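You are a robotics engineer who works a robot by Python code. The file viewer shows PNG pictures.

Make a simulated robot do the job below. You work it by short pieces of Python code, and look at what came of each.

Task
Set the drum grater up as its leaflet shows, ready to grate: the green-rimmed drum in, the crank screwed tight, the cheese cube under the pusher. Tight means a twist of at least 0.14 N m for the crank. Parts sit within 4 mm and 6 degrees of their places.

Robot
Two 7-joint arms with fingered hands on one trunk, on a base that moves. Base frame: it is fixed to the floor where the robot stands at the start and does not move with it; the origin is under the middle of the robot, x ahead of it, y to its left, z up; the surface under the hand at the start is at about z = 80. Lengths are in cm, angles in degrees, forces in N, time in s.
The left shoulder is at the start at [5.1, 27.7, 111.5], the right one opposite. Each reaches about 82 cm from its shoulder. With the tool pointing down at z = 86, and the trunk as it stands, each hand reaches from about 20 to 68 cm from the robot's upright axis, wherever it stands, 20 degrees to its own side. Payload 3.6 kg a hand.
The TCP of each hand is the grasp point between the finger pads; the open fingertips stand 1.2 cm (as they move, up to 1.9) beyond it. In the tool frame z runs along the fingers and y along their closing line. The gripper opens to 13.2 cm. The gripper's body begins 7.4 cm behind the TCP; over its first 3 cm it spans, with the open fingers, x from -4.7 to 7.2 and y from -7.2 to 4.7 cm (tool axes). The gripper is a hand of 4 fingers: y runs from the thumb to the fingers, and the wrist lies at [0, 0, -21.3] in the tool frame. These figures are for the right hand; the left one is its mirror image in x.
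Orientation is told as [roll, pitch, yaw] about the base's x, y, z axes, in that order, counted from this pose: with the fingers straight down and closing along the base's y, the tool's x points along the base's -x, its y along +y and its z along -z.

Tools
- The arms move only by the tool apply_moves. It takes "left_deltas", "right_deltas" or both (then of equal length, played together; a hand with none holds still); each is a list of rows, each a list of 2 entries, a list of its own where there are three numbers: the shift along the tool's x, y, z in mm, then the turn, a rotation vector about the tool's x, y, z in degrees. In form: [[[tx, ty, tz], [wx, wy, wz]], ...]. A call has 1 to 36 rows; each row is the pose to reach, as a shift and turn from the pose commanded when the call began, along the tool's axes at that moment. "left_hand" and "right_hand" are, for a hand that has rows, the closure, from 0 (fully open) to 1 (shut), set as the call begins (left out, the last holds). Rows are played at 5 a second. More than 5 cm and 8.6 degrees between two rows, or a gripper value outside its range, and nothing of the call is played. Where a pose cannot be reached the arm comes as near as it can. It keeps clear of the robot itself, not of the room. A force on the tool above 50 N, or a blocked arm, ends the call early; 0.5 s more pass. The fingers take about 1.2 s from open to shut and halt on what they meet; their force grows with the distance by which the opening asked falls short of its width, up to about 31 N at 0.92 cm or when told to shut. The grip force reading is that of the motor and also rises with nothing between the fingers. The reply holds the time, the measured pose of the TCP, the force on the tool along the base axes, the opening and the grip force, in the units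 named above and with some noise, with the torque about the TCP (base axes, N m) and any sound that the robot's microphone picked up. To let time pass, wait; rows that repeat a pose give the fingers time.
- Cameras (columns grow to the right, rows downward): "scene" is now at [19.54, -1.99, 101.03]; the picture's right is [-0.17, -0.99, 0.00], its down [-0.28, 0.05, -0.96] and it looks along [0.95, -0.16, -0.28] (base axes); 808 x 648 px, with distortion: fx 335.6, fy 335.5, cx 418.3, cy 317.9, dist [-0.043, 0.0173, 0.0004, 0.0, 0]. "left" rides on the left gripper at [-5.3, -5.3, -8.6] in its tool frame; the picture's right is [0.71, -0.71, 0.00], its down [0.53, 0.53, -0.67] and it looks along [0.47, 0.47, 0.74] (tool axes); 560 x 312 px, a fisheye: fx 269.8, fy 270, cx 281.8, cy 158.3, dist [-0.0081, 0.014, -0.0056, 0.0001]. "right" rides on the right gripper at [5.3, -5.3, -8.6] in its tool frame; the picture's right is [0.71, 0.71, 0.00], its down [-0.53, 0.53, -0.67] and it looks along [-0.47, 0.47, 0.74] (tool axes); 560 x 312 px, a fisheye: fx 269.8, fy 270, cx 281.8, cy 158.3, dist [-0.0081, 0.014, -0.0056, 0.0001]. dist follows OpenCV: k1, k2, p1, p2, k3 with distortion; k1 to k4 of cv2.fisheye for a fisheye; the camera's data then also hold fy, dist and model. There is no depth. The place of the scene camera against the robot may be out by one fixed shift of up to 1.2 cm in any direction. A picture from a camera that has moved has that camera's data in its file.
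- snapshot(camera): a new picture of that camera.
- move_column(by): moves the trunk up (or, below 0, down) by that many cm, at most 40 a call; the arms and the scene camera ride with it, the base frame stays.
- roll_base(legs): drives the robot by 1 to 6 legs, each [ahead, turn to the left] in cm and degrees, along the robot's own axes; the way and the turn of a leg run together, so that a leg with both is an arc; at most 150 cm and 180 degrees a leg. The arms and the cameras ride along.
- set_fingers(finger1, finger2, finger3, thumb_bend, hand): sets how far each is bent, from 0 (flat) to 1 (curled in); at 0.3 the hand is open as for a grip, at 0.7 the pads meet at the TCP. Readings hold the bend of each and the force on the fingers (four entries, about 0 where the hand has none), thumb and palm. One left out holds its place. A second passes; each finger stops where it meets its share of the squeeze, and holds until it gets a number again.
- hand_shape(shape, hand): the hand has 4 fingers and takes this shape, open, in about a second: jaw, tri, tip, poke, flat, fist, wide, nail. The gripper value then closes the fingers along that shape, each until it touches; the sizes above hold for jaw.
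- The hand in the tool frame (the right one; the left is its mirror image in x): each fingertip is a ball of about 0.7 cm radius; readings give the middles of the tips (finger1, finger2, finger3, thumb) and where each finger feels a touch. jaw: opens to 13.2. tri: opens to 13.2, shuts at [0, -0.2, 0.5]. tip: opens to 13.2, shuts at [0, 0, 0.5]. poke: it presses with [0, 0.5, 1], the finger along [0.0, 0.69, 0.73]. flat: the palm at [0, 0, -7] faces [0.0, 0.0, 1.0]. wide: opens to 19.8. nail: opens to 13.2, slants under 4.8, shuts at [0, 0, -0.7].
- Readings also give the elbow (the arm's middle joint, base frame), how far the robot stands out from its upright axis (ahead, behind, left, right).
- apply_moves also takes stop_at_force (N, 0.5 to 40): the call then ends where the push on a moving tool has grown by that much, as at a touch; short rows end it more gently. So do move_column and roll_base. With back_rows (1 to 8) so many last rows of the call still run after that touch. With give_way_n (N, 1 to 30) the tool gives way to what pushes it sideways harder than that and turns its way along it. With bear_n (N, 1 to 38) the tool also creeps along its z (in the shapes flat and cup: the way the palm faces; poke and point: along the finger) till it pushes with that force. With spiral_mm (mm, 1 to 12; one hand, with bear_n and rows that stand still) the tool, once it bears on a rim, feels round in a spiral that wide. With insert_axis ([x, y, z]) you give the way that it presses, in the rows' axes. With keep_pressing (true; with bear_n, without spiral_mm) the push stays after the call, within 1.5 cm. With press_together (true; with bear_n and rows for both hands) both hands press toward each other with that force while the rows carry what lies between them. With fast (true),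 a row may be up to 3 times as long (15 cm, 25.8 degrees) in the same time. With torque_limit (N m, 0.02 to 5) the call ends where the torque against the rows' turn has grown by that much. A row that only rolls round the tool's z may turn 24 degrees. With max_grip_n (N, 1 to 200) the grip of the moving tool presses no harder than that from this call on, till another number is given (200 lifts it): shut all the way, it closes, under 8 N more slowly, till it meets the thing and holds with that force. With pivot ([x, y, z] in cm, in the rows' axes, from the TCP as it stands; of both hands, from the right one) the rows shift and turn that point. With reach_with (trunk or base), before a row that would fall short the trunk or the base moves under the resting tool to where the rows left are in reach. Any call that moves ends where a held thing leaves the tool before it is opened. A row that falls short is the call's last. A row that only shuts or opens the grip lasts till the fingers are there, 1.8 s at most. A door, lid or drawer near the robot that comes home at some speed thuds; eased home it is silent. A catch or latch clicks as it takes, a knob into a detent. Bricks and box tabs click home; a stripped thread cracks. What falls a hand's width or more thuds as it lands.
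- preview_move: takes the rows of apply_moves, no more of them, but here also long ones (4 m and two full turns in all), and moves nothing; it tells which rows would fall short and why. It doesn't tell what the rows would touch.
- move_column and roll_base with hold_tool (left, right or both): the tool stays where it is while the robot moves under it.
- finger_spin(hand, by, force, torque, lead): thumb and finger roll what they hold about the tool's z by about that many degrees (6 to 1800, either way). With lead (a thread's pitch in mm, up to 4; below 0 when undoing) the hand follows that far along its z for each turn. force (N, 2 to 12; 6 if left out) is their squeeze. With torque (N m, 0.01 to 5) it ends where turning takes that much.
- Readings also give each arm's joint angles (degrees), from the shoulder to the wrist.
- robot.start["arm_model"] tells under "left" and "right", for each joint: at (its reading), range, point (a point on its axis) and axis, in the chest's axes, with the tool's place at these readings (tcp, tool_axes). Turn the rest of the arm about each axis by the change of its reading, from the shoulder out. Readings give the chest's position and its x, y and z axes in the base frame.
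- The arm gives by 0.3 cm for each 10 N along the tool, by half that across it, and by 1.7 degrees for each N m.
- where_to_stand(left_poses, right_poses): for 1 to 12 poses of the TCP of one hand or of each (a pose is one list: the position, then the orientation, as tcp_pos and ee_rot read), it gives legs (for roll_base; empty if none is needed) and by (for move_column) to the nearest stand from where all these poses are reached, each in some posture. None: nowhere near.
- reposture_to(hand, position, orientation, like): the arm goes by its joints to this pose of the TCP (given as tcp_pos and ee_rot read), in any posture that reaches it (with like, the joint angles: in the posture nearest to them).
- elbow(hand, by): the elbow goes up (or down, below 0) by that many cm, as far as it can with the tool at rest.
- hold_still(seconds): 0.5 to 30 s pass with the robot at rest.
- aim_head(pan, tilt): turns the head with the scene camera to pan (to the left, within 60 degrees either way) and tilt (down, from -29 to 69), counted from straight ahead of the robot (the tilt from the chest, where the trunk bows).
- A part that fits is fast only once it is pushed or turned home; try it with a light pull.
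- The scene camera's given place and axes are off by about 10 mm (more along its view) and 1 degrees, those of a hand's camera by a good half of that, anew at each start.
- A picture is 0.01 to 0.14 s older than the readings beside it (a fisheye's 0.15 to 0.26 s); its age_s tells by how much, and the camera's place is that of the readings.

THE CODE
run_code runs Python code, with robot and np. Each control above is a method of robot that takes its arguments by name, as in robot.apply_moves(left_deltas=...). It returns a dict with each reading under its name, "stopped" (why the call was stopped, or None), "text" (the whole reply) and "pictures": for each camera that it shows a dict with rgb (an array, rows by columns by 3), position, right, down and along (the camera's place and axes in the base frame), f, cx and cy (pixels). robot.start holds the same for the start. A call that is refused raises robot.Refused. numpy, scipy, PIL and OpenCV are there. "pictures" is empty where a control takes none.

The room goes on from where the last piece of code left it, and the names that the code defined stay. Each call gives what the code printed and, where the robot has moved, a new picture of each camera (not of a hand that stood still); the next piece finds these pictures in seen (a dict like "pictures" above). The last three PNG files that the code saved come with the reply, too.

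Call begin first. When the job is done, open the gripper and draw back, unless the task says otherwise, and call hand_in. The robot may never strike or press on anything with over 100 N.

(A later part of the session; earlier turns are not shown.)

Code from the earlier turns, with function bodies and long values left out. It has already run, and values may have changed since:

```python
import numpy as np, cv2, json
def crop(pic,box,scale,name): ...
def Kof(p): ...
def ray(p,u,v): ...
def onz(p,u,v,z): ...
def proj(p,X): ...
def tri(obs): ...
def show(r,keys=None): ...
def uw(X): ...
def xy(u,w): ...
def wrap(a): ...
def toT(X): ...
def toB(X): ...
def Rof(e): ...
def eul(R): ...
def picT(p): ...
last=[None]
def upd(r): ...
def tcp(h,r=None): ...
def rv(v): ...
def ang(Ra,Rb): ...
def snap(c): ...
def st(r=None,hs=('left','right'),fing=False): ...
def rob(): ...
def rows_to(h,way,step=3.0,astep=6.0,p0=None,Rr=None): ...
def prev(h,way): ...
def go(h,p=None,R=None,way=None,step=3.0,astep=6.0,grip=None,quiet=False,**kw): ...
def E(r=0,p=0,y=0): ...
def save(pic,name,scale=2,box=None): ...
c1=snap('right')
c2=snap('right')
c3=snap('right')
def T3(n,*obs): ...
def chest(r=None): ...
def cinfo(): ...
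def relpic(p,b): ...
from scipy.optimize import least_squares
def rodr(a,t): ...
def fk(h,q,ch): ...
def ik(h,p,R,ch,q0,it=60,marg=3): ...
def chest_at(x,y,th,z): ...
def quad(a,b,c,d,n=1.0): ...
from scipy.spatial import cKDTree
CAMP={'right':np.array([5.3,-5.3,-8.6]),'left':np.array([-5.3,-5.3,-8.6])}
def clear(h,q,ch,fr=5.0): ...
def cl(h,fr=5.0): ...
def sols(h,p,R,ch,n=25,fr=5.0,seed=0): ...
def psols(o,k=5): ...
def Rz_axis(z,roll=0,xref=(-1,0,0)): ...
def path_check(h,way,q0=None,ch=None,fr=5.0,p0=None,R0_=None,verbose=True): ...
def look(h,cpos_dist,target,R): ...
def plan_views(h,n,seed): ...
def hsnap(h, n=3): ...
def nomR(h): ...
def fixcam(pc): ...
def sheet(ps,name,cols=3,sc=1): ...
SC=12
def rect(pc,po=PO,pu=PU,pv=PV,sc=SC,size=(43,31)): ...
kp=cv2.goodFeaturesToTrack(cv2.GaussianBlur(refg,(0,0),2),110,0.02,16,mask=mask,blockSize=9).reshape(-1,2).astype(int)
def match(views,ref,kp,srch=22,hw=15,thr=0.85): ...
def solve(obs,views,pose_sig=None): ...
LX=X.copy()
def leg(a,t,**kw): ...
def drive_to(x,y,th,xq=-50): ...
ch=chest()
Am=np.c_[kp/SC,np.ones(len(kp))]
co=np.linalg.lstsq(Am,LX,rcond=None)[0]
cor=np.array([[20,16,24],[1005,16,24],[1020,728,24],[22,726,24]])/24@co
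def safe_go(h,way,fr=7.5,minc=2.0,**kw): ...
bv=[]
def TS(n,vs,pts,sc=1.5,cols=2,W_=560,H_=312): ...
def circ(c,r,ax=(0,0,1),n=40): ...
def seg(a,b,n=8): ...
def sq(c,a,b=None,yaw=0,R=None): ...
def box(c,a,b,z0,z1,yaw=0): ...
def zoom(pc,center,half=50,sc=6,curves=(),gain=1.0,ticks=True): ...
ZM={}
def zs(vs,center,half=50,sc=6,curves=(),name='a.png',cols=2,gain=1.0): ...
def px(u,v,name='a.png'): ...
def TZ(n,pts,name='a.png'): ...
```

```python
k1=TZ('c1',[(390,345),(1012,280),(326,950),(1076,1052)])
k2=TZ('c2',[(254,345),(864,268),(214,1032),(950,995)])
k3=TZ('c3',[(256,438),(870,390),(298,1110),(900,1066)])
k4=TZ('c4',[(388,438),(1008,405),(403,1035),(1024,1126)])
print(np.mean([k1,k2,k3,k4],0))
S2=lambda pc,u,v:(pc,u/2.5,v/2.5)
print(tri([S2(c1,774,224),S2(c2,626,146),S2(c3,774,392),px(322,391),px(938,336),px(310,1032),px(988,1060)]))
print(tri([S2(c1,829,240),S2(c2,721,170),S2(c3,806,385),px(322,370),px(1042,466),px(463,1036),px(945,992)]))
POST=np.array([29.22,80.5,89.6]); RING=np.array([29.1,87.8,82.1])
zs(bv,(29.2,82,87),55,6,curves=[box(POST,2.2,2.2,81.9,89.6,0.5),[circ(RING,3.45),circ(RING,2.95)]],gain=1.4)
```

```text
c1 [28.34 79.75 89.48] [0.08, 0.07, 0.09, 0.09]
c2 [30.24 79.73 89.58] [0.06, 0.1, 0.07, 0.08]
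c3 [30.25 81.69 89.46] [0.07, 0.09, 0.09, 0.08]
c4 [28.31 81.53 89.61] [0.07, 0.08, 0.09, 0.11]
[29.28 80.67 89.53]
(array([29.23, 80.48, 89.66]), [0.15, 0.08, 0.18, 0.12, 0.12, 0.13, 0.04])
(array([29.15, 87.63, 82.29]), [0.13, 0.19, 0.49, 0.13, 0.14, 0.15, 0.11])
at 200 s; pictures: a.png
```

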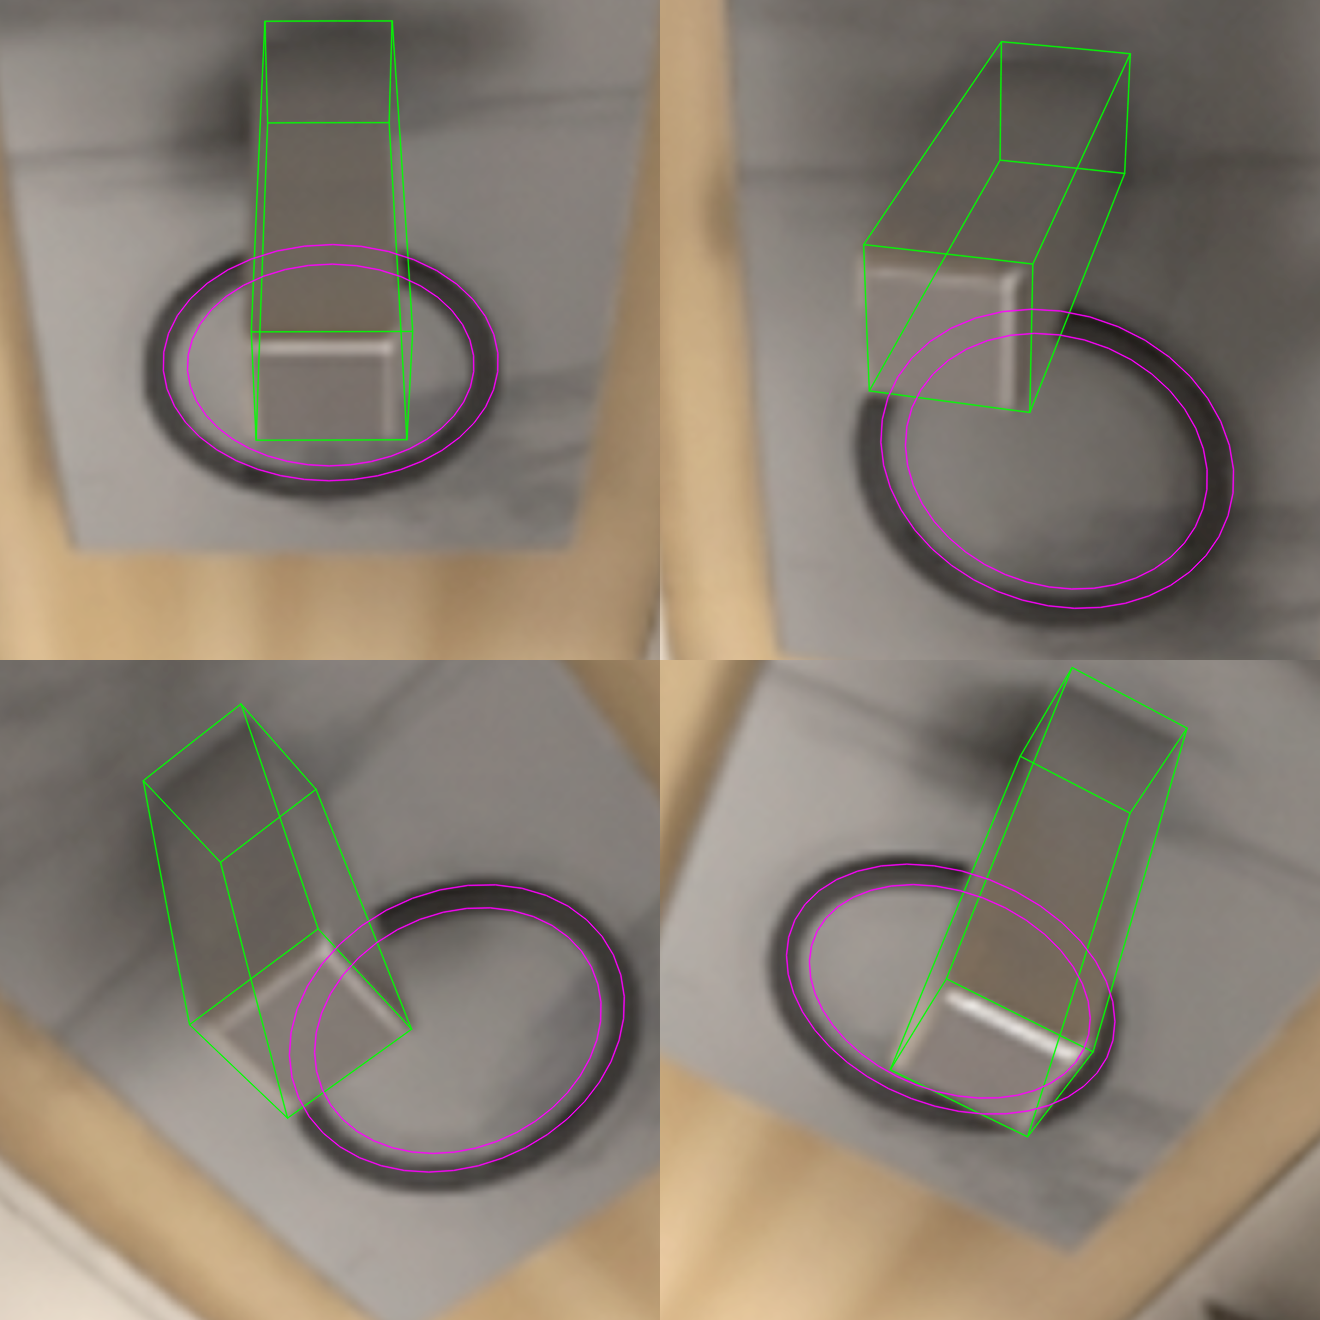

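```python
POST=np.array([29.28,80.62,89.6]); RING=np.array([29.2,87.9,82.1])
OBS=np.vstack([quad((0.7,61.4,80),(0.9,103.9,80),(16.2,103.9,106.8),(16.2,61.6,106.6)),quad((39,65.3,80),(38.4,107,80),(54,107.5,106.5),(54.4,65.5,106.5)),
 quad((2,70,80),(20,70,80),(14,70,101),(14,70,101)),quad((2,95,80),(20,95,80),(14,95,101),(14,95,101)),
 quad((0,0,80),(0,119,80),(62,119,80),(62,0,80)),quad((62,0,80),(62,160,80),(62,160,150),(62,0,150),2),quad((-20,142,91),(-100,142,91),(-100,170,91),(-20,170,91),2)])
KD=cKDTree(OBS)
safe_go('right',[((30,70,112),E(0,0,45)),((26,50,112),E(0,0,20))],quiet=True)
upd(robot.hand_shape(shape='wide',hand='right'))
tv=[]
for R,d,t in [(E(0,20,0),34,(18,46,83)),(E(-15,15,0),34,(18,42,83)),(E(-10,0,-45),36,(18,32,83)),(E(-10,25,-10),36,(18,28,83)),(E(0,0,-90),36,(18,34,83))]:
    p=look('right',d,t,R)
    try:
        safe_go('right',[(p,R)],fr=10.5,minc=2.5,quiet=True); tv.append(hsnap('right',2)); print(tcp('right')[0],cl('right',10.5))
    except RuntimeError as ex: print(p,ex)
sheet(tv,'a.png',2,1.5)
```

```text
[ 13.53  35.39 102.47] {'up': 30.3, 'fore': 26.1, 'hand': 22.0, 'cam': 29.9, 'fing': 14.8}
[ 12.4   35.93 103.96] {'up': 30.3, 'fore': 21.8, 'hand': 19.6, 'cam': 28.1, 'fing': 13.4}
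[  3.79  34.41 102.93] unsafe 1.90 {'up': 30.3, 'fore': 22.3, 'hand': 20.1, 'cam': 28.3, 'fing': 13.8}
[ 14.53  20.26 106.05] {'up': 30.2, 'fore': 33.2, 'hand': 29.4, 'cam': 34.4, 'fing': 20.2}
[  6.55  45.49 101.07] {'up': 30.7, 'fore': 19.8, 'hand': 14.5, 'cam': 15.8, 'fing': 6.9}
at 217 s; pictures: scene, right, a.png
```

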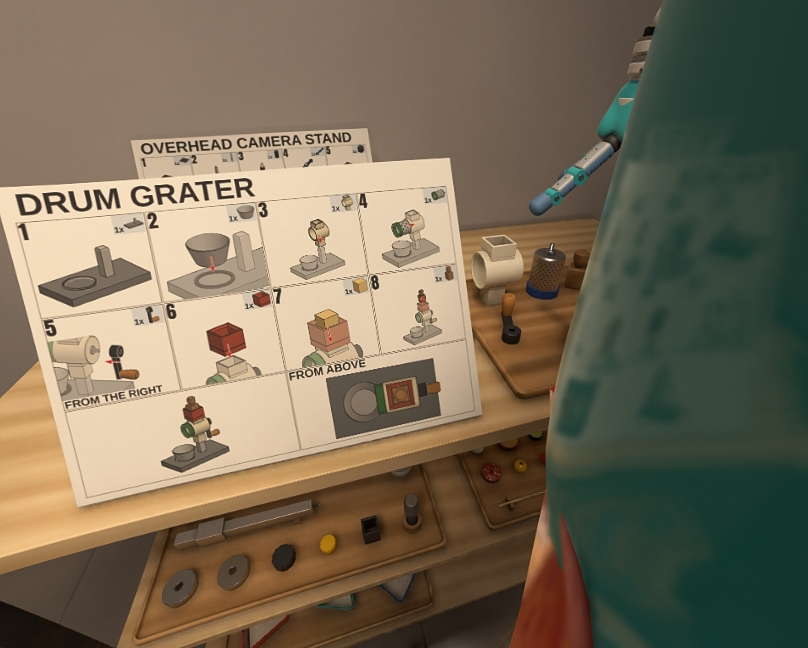

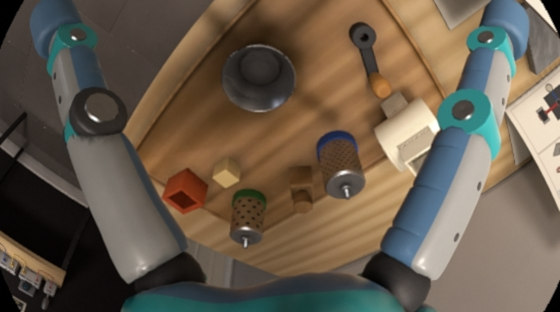

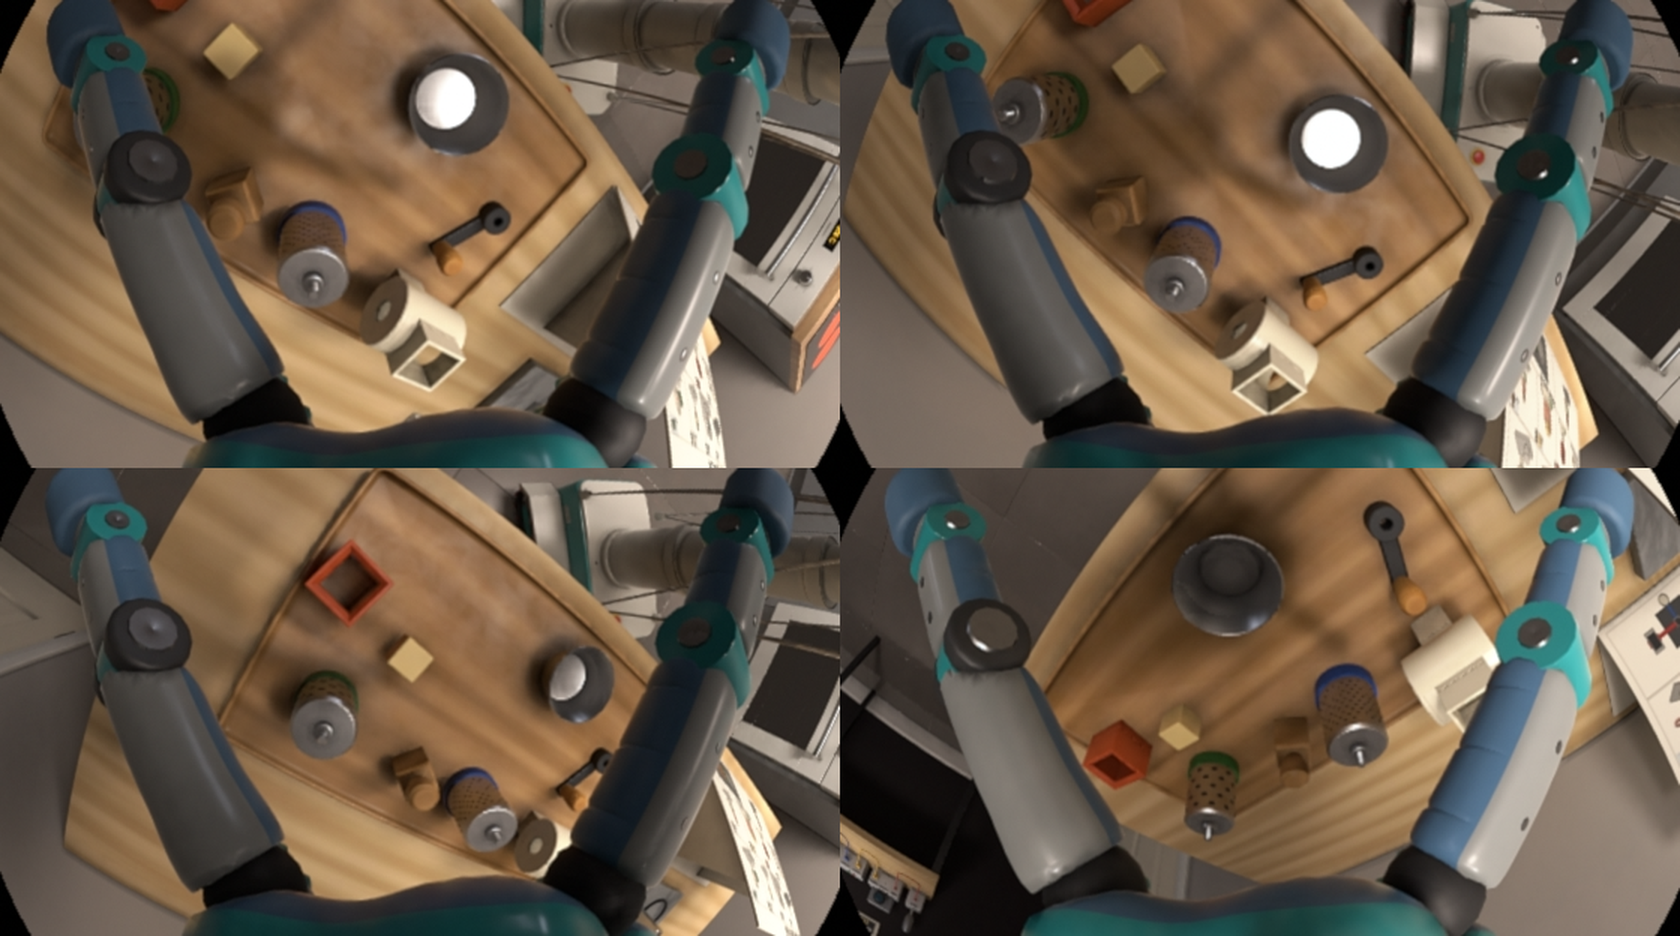

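```python
bowl=TS('bowl rim',tv,[(459,104),(1338,143),(581,684),(1228,585)])
TS('bowl bottom',tv,[(446,98),(1331,138),(1230,566)])
hub=TS('hub',tv,[(497,220),(1369,266),(1385,523)])
hand_=TS('handle',tv,[(451,264),(1316,297),(1413,602)])
gs=TS('green spindle',tv,[(1003,116),(322,740),(1207,836)])
bs=TS('blue spindle',tv,[(313,295),(1173,296),(496,840),(1360,762)])
chute=TS('chute',tv,[(427,363),(1269,387)])
hop=TS('hopper',tv,[(348,583),(1112,768)])
chs=TS('cheese',tv,[(230,53),(1137,69),(409,660),(1179,733)])
pus=TS('pusher',tv,[(225,222),(1107,217),(425,797),(1294,773)])
TS('tray corner',tv,[(587,165),(1470,222)])
zs(tv,bowl,45,6,gain=1.3)
```

```text
bowl rim [ 8.08 40.63 84.21] [0.09, 0.06, 0.05, 0.08]
bowl bottom [ 8.05 40.67 80.78] [0.06, 0.06, 0.0]
hub [12.93 51.87 82.3 ] [0.1, 0.13, 0.03]
handle [18.28 49.81 84.57] [0.03, 0.09, 0.07]
green spindle [23.39 21.19 90.08] [0.08, 0.11, 0.18]
blue spindle [24.36 39.37 90.08] [0.16, 0.15, 0.12, 0.15]
chute [24.27 49.91 91.54] [0.02, 0.02]
hopper [12.92 16.89 84.73] [0.1, 0.1]
cheese [15.7  25.11 83.05] [0.09, 0.1, 0.02, 0.08]
pusher [24.75 32.05 87.07] [0.15, 0.06, 0.19, 0.22]
tray corner [ 2.25 56.71 80.59] [0.01, 0.01]
at 217 s; pictures: a.png
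```

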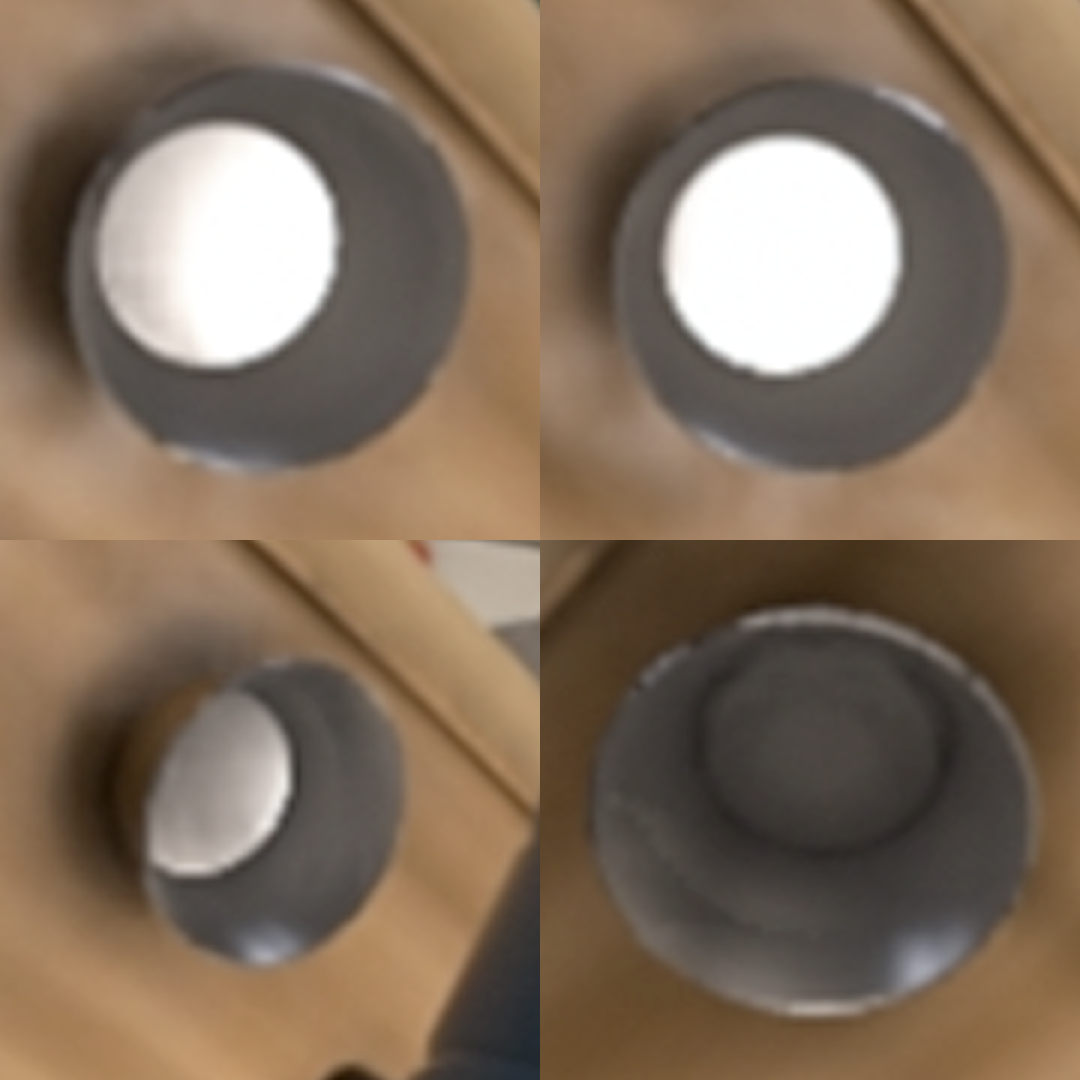

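```python
def cdist(pc,u,v,curve):
    uv=proj(pc,curve); a=uv[:-1];d=uv[1:]-a; p=np.array([u,v]); t=np.clip(((p-a)*d).sum(1)/np.maximum((d*d).sum(1),1e-9),0,1)
    e=p-(a+d*t[:,None]); i=np.argmin((e*e).sum(1)); return np.sign(d[i,0]*e[i,1]-d[i,1]*e[i,0])*np.linalg.norm(e[i])
def fitc(pts,f,x0,name='a.png',prior=None):
    ob=[px(u,v,name) for u,v in pts]
    def res(x):
        c=f(x); r_=[cdist(*o,c) for o in ob]
        return np.r_[r_,(x-np.array(x0))/np.array(prior)] if prior is not None else np.array(r_)
    r_=least_squares(res,np.array(x0,float),diff_step=None,x_scale=1.0,loss='soft_l1'); print('fit',r_.x,'rms px',np.sqrt(np.mean(r_.fun[:len(ob)]**2)).round(2)); return r_.x
fc=lambda x:circ(x[:3],x[3],n=120)
rim=fitc([(68,280),(270,63),(470,260),(255,472),(420,120),(415,405),(612,280),(810,78),(1012,270),(815,472),(950,135),(405,780),(270,968),(143,860),(300,658),(592,810),(820,604),(1042,815),(820,1018)],fc,[8,40.6,84.2,4])
bot=fitc([(96,245),(218,120),(339,240),(215,368),(663,255),(785,133),(903,255),(778,376),(292,770),(190,876),(700,750),(825,855),(948,745)],fc,[8,40.6,80.8,2.7])
zs(tv,bowl,45,6,curves=[fc(rim),fc(bot)],gain=1.3)
```

```text
fit [ 8.1  40.65 84.58  4.  ] rms px 0.6
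fit [ 8.07 40.7  80.87  2.64] rms px 0.76
at 217 s; pictures: a.png
```

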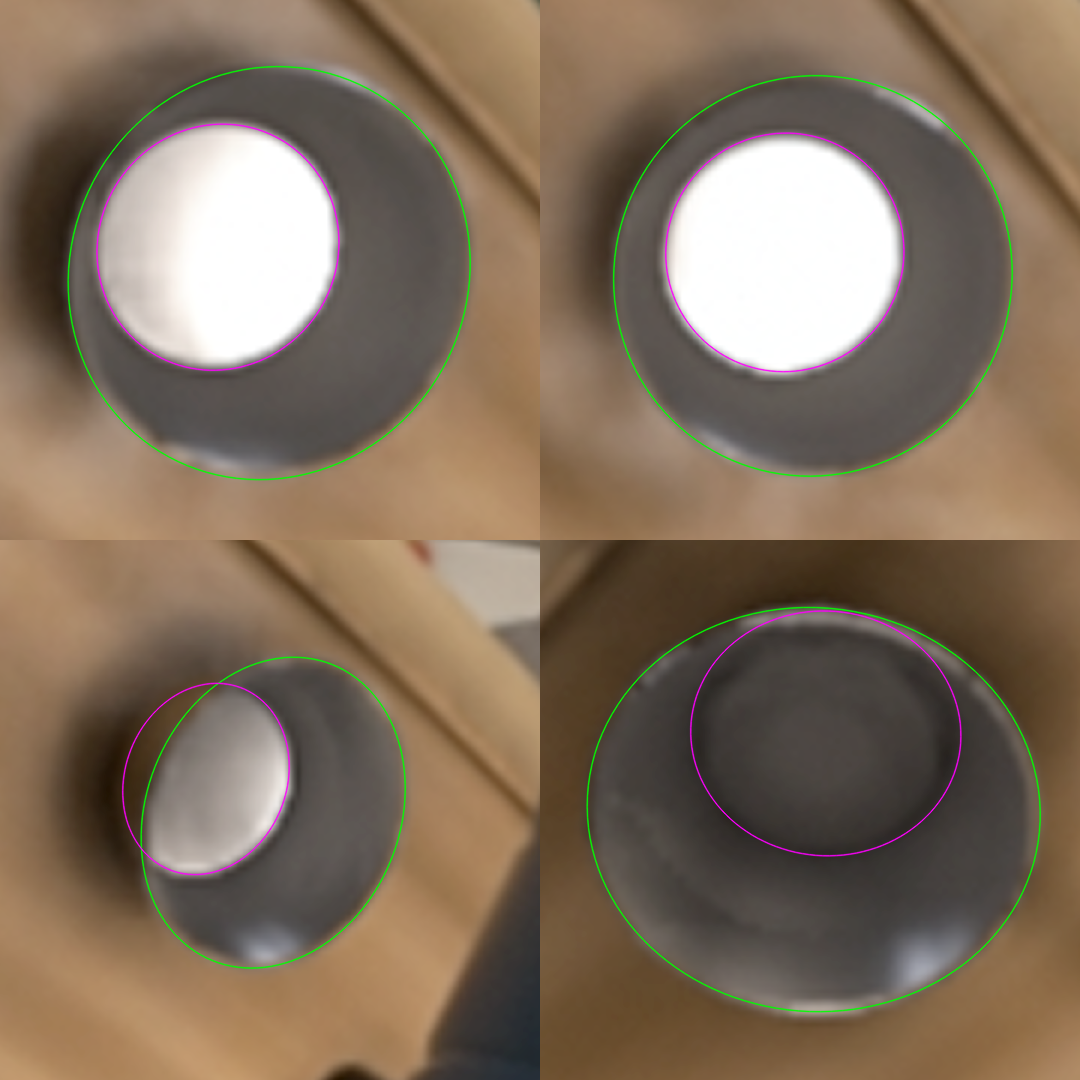

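```python
upd(robot.hand_shape(shape='jaw',hand='right'))
BOWL=np.array([8.1,40.67,84.55])
safe_go('right',[((8.1,40.67,98),E(0,0,45))])
Z3=[[[0,0,0],[0,0,0]]]
def grip(h,g,n=3,**kw):
    r=upd(robot.apply_moves(**{h+'_deltas':Z3*n,h+'_hand':g},**kw)); return r
for g in(0.2,0.4,0.6,0.8,0.9,0.2):
    r=grip('right',g); print(g,r['right_grip_width'],r['right_bend'],r['right_fingertips'])
v=hsnap('right',1); 
```

```text
right p [ 7.8  40.79 98.31] eulT [ 0.   0.4 44.9] F [ 0.17  0.14 -0.2 ] M [ 0.   -0.02  0.01] w 13.18 gf 0.0
    q [30.6, 140.3, -92.1, 136.3, 100.5, -28.2, -94.3] elb [ -4.68  34.01 144.95]
0.2 9.85 [0.39, 0.39, 0.4, 0.4] [[5.66, -0.03, 0.6], [0.02, 5.73, 0.65], [-5.8, -0.01, 0.63], [0.01, -5.95, 0.47]]
0.4 7.84 [0.46, 0.46, 0.46, 0.46] [[4.59, -0.01, 0.51], [-0.03, 4.5, 0.49], [-4.54, -0.04, 0.5], [0.04, -4.61, 0.51]]
0.6 5.21 [0.54, 0.55, 0.55, 0.54] [[3.32, -0.02, 0.53], [-0.04, 3.21, 0.57], [-3.19, 0.01, 0.54], [0.07, -3.29, 0.48]]
0.8 2.44 [0.64, 0.64, 0.64, 0.63] [[1.64, 0.02, 0.47], [-0.09, 1.74, 0.42], [-1.7, 0.01, 0.45], [0.03, -1.81, 0.48]]
0.9 1.32 [0.67, 0.67, 0.67, 0.66] [[1.19, 0.07, 0.52], [-0.01, 1.29, 0.52], [-1.25, -0.03, 0.46], [0.03, -1.28, 0.46]]
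0.2 10.34 [0.38, 0.38, 0.38, 0.39] [[6.01, -0.06, 0.61], [-0.05, 5.94, 0.53], [-5.88, -0.01, 0.56], [-0.01, -5.94, 0.51]]
at 233 s; pictures: scene, right
```

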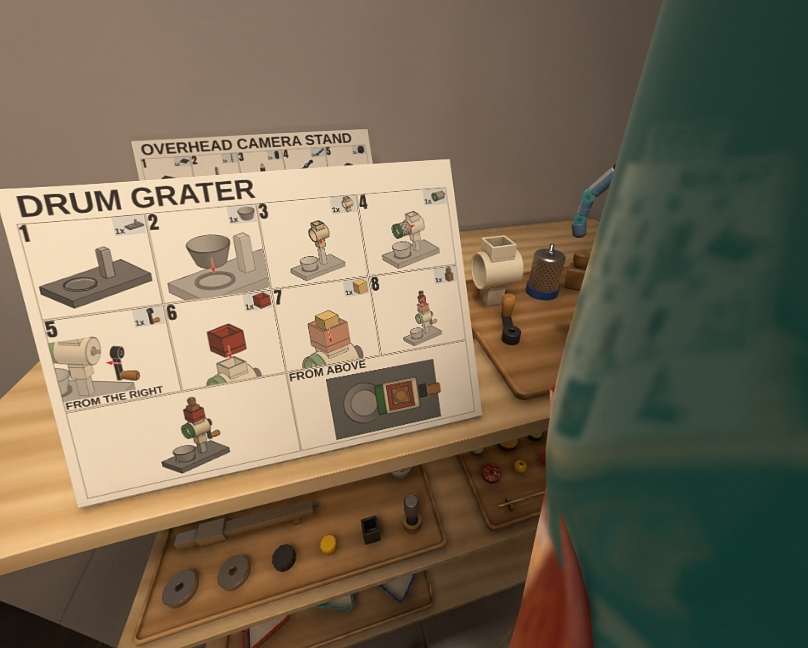

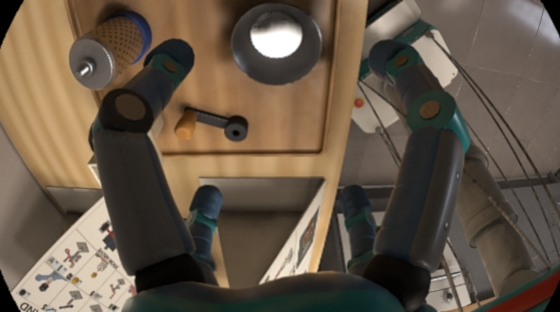

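```python
def fine(h,p,R,tol=0.06,atol=0.25,n=3,**kw):
    p=np.array(p,float)
    for i in range(n):
        a,Ra=tcp(h)
        if np.linalg.norm(a-p)<tol and ang(Ra,R)<atol: break
        rows=rows_to(h,[(p,R)],1.5,4); rows+=[rows[-1]]
        r=upd(robot.apply_moves(**{h+'_deltas':rows},**kw))
        if r['stopped']: print('STOPPED',r['stopped']); break
    return last[0]
def rel(h,d,dR=None,step=1.0,hold=1,g=None,**kw):
    # world-frame (T) relative move
    a,Ra=tcp(h); rows=rows_to(h,[(a+np.array(d,float),Ra if dR is None else rv(dR)@Ra)],step,4); rows+=[rows[-1]]*hold
    if g is not None: kw[h+'_hand']=g
    r=upd(robot.apply_moves(**{h+'_deltas':rows},**kw)); return r
grip('right',0.15)
R=E(0,0,45)
go('right',(8.1,40.67,88),R); fine('right',(8.1,40.67,88),R); st(hs=('right',))
v1=hsnap('right',1)
go('right',(8.1,40.67,84.2),R,step=1,stop_at_force=5); fine('right',(8.1,40.67,84.2),R); st(hs=('right',))
v2=hsnap('right',1)
zs([v1,v2],(280,130),150,2.2,curves=[fc(rim),fc(bot)])
```

```text
right p [ 8.02 40.86 88.07] eulT [-0.  -0.2 44.9] F [ 0.19 -0.31  0.1 ] M [-0.02 -0.    0.  ] w 11.23 gf 0.0
    q [25.7, 119.8, -97.9, 128.5, 63.9, -19.1, -59.2] elb [  3.27  33.45 137.14]
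right p [ 8.15 40.66 87.99] eulT [ 0.2  0.  44.9] F [ 0.21  0.23 -0.4 ] M [-0.    0.02 -0.01] w 11.23 gf 0.0
    q [25.0, 119.8, -97.3, 127.7, 67.7, -18.7, -63.0] elb [  3.27  33.45 137.14]
right p [ 8.05 40.61 84.23] eulT [-0.1  0.  44.9] F [-0.13 -0.05  0.7 ] M [-0.05  0.01 -0.02] w 11.23 gf 0.1
    q [24.6, 112.4, -100.0, 123.6, 51.8, -17.5, -47.5] elb [  5.25  33.57 133.77]
right p [ 8.   40.67 84.13] eulT [ 0.2  0.1 45.3] F [-0.08  0.8   0.2 ] M [ 0.02 -0.04  0.01] w 11.23 gf 0.1
    q [24.6, 112.2, -99.8, 123.5, 53.0, -17.7, -48.6] elb [  5.61  33.86 133.48]
at 241 s; pictures: scene, right, a.png
```

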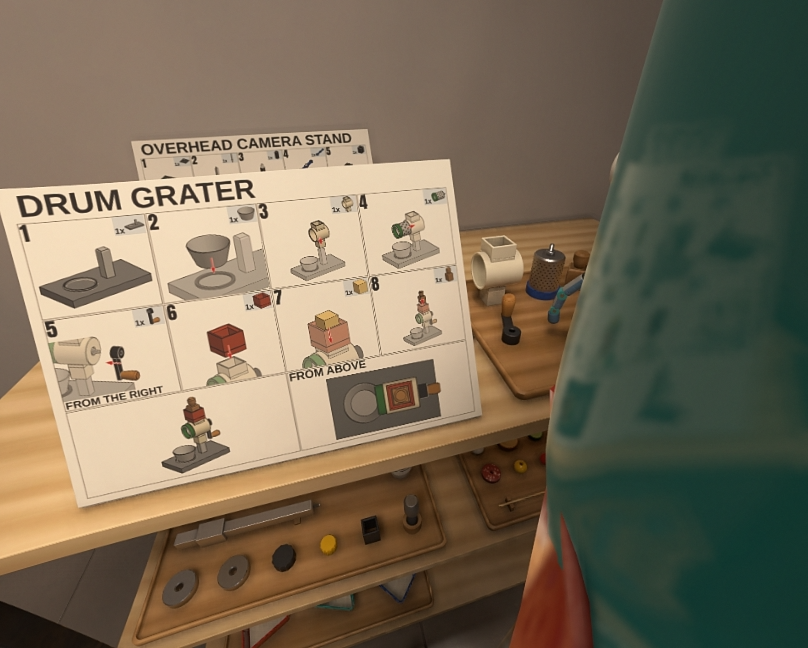

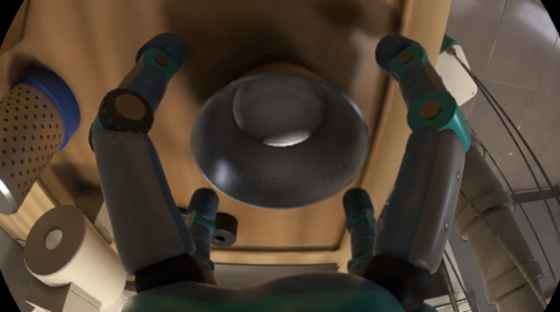

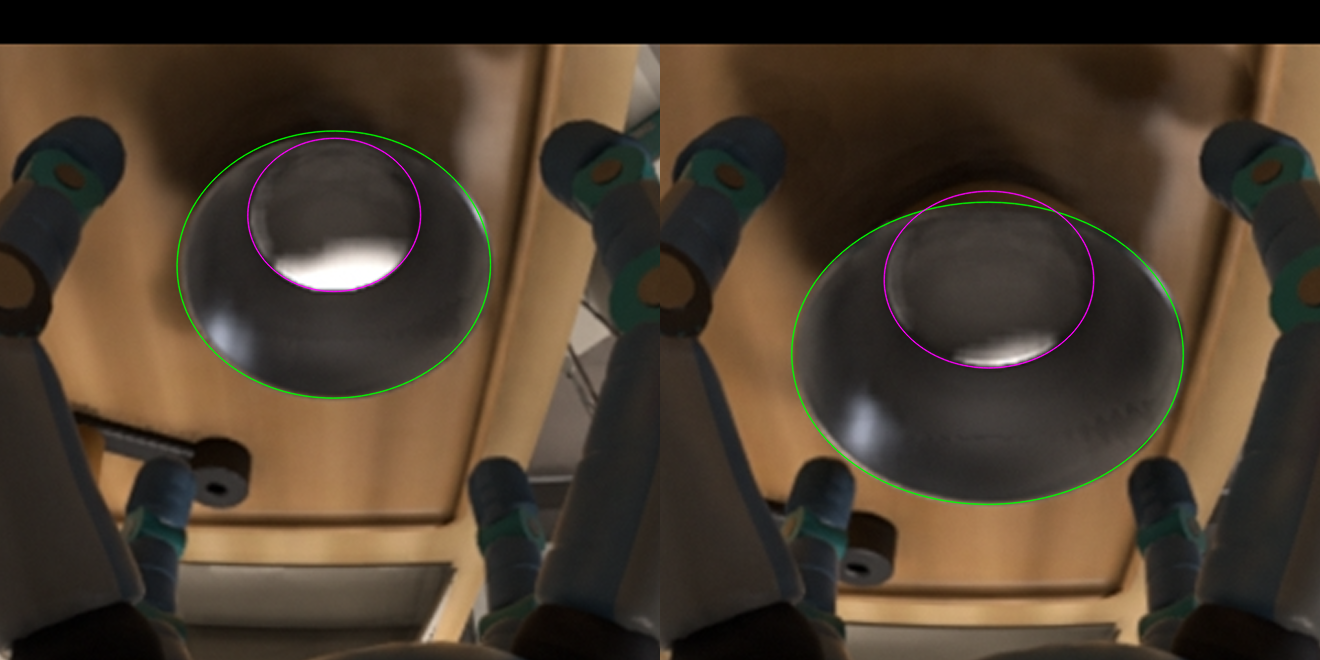

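```python
r=grip('right',1.0,n=6,max_grip_n=10); st(hs=('right',),fing=True); print(r['text'])
v1=hsnap('right',1)
rel('right',(0,0,4)); st(hs=('right',),fing=True)
v2=hsnap('right',1)
def inh(v,c): return c@v['tR'].T+v['tp']
zs([v1,v2],(280,130),110,3,curves=lambda v:[fc(rim)+v['tp']-v1['tp'],fc(bot)+v['tp']-v1['tp']])
```

```text
right p [ 8.02 40.65 84.11] eulT [ 0.2  0.1 45.3] F [-0.42 -0.69 -0.1 ] M [ 0.03 -0.01  0.02] w 6.75 gf 10.0
    q [24.6, 112.2, -99.8, 123.5, 52.9, -17.7, -48.6] elb [  5.52  33.52 133.81]
    bend [0.49, 0.5, 0.5, 0.49] ff [8.8, 8.6, 8.2, 0.0, 8.8, 0.0] tips [[4.16, -0.06, 0.53], [-0.02, 3.94, 0.46], [-3.86, -0.01, 0.5], [-0.03, -4.15, 0.53]]
    right_touch [[3.72, -0.13, 0.4], [-0.08, 3.54, 0.41], [-3.51, 0.13, 0.41], [0.03, -3.75, -0.24]]
time: 244.5
left_tcp_pos: [131.68, 66.62, 117.94]
left_ee_rot: [-0.4, 0.1, -20.0]
left_ft_force: [-0.2, 0.7, -0.4]
left_mean force: [-0.02, -0.01, -0.02]
left_wrist_torque: [0.02, 0.0, 0.0]
left_grip_width: 13.21
left_finger_force: 0.0
left_shape: jaw
left_bend: [0.3, 0.3, 0.3, 0.3]
left_finger forces: [0.0, 0.0, 0.0, 0.0, 0.0, 0.0]
left_fingertips: [[-7.26, -0.01, 0.49], [0.0, 7.28, 0.54], [7.21, 0.02, 0.65], [0.03, -7.28, 0.52]]
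left_joint angles: [84.5, 69.5, -57.7, 109.2, -74.4, 102.2, -28.0]
left_elbow: [125.43, 94.16, 132.83]
right_tcp_pos: [72.18, 1.88, 84.11]
right_ee_rot: [0.2, 0.1, -20.6]
right_ft_force: [-0.8, 0.1, -0.1]
right_mean force: [0.01, -0.08, 0.1]
right_wrist_torque: [0.0, -0.03, 0.02]
right_grip_width: 6.75
right_finger_force: 10.0
right_shape: jaw
right_bend: [0.49, 0.5, 0.5, 0.49]
right_finger forces: [8.8, 8.6, 8.2, 0.0, 8.8, 0.0]
right_fingertips: [[4.16, -0.06, 0.53], [-0.02, 3.94, 0.46], [-3.86, -0.01, 0.5], [-0.03, -4.15, 0.53]]
right_touch: [[3.72, -0.13, 0.4], [-0.08, 3.54, 0.41], [-3.51, 0.13, 0.41], [0.03, -3.75, -0.24]]
right_joint angles: [24.6, 112.2, -99.8, 123.5, 52.9, -17.7, -48.6]
right_elbow: [64.65, 1.25, 133.81]
right joints allow a turn about the tool's z of: [220.0, -120.0]
trunk travel left (down, up): [-52.0, 15.6]
robot x, y, heading: [83.27, 56.67, -21.4]
stands out: [49.5, 25.6, 56.6, 64.7]
chest position: [83.54, 56.56, 124.3]
chest axes: [[0.9316, -0.3635, -0.0077], [0.3635, 0.9316, 0.0001], [0.0072, -0.0029, 1.0]]
head pan, tilt: [-60.0, 34.9]
right p [ 8.01 40.59 88.07] eulT [ 0.2  0.1 45.3] F [-0.14  0.17 -0.8 ] M [-0.02  0.01  0.  ] w 6.75 gf 9.7
    q [23.7, 119.9, -96.4, 128.1, 65.8, -18.4, -61.4] elb [  3.42  33.21 136.96]
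    bend [0.49, 0.5, 0.5, 0.49] ff [9.0, 8.3, 8.2, 0.0, 8.7, 0.0] tips [[4.16, -0.06, 0.53], [-0.01, 4.06, 0.5], [-3.86, -0.01, 0.5], [-0.03, -4.15, 0.53]]
    right_touch [[3.7, -0.07, 0.4], [-0.04, 3.7, 0.48], [-3.52, 0.14, 0.37], [-0.01, -3.73, -0.2]]
at 247 s; pictures: scene, right, a.png
```

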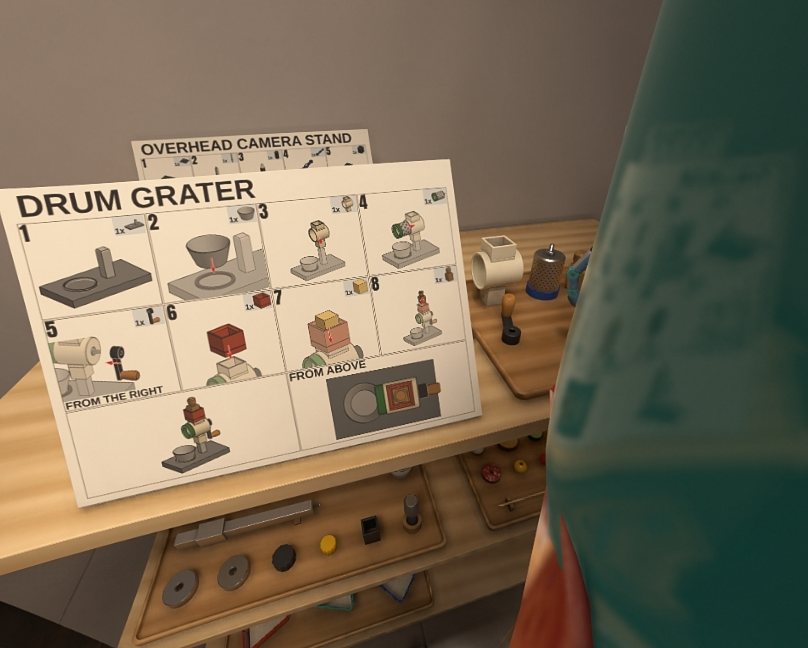

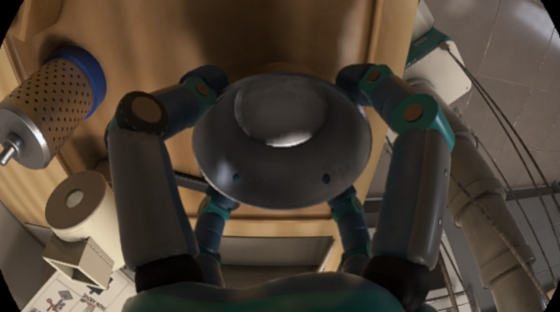

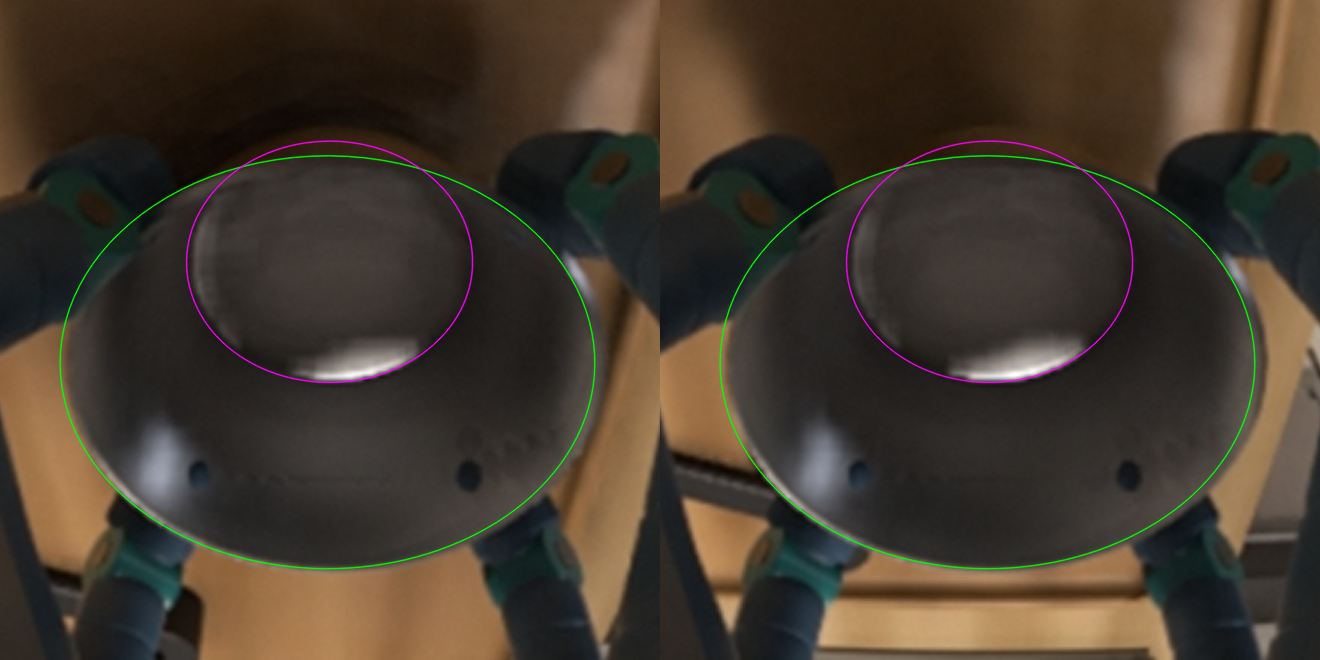

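```python
R=E(0,0,45)
safe_go('right',[((10,41,97),R),((20,43,101),R),((29.2,55,101),R),((29.2,74,101),R)],step=2.5)
safe_go('right',[((29.2,87.9,98),R),((29.2,87.9,92),R)],step=2); print(cl('right',7.5))
fine('right',(29.2,87.9,92),R); v1=hsnap('right',1); st(hs=('right',))
zs([v1],(280,130),130,4,curves=[box(POST,2.2,2.2,82.1,89.6),[circ(RING,3.65),circ(RING,3.1)]],gain=1.4)
```

```text
right p [ 29.4   74.   100.89] eulT [-0.3  0.1 44.8] F [ 0.16  0.37 -1.1 ] M [0.   0.03 0.  ] w 6.68 gf 10.2
    q [58.9, 75.5, -60.3, 85.8, 89.6, -84.4, -67.6] elb [ 15.53  48.66 125.31]
right p [28.97 87.83 92.21] eulT [ 0.1 -0.2 44.8] F [ 0.29  0.64 -1.3 ] M [ 0.    0.01 -0.05] w 6.68 gf 9.9
    q [63.8, 46.9, -64.0, 57.5, 80.3, -80.4, -68.6] elb [ 14.95  63.04 118.92]
{'up': 5.9, 'fore': 6.1, 'hand': 8.0, 'cam': 10.8, 'fing': 6.1}
right p [29.2  87.67 92.15] eulT [ 0.1 -0.1 44.8] F [0.49 0.11 0.4 ] M [ 0.01 -0.03 -0.03] w 6.73 gf 10.2
    q [63.8, 46.4, -63.9, 56.1, 80.3, -80.4, -69.6] elb [ 14.51  63.22 118.72]
at 258 s; pictures: scene, right, a.png
```

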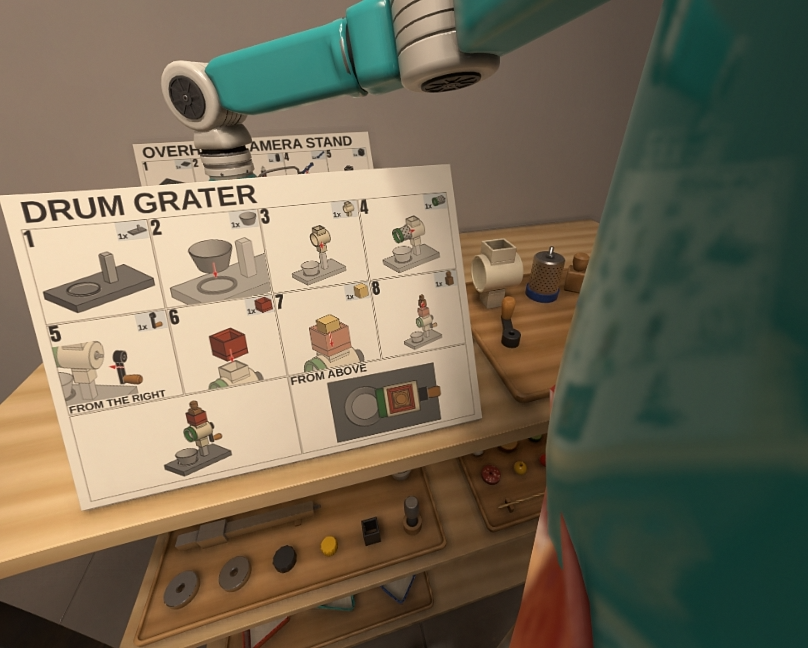

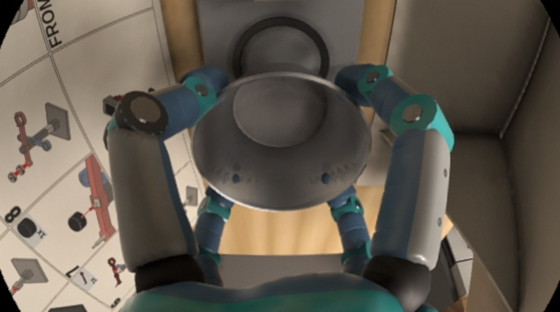

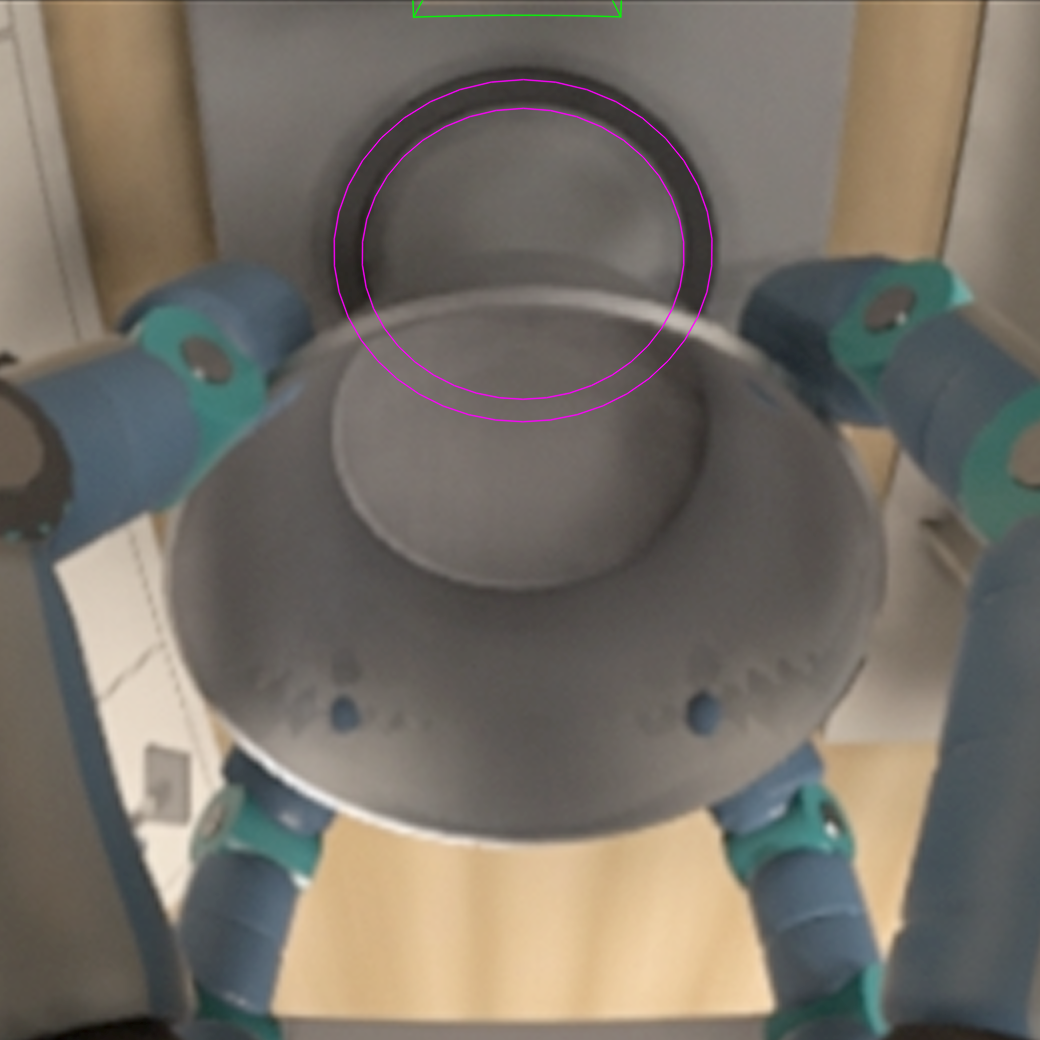

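```python
RING=np.array([29.18,87.78,82.1])
upd(robot.elbow(hand='right',by=4)); st(hs=('right',))
path_check('right',[((29.2,87.78,85.3),R)],fr=7.5)
go('right',(29.2,87.78,87.5),R,step=1.5); print(cl('right',7.5))
for i in range(3):
    fine('right',(29.2,87.78,87.3),R,n=1); print(tcp('right')[0],eul(tcp('right')[1]))
```

```text
right p [29.23 87.9  92.06] eulT [ 0.1 -0.1 44.8] F [-1.09  0.27 -1.1 ] M [-0.   -0.01 -0.01] w 6.73 gf 9.2
    q [73.7, 48.9, -86.9, 56.4, 97.7, -70.6, -69.3] elb [ 15.23  63.9  123.  ]
path err 0.0 {'up': 5.4, 'fore': 2.7, 'hand': 8.3, 'cam': 11.4, 'fing': 3.8} q [ 68.  41. -87.  45.  97. -65. -75.]
right p [29.21 87.69 87.49] eulT [ 0.1  0.1 45.4] F [ 0.88 -0.72 -0.8 ] M [-0.    0.02  0.01] w 6.73 gf 10.3
    q [69.4, 44.4, -86.2, 49.7, 96.5, -67.4, -73.0] elb [ 14.31  65.37 119.77]
{'up': 6.7, 'fore': 4.5, 'hand': 8.4, 'cam': 13.3, 'fing': 5.2}
[29.22 87.79 87.26] [ 0.1  0.1 44.8]
[29.22 87.79 87.26] [ 0.1  0.1 44.8]
[29.22 87.79 87.26] [ 0.1  0.1 44.8]
at 262 s; pictures: scene, right
```

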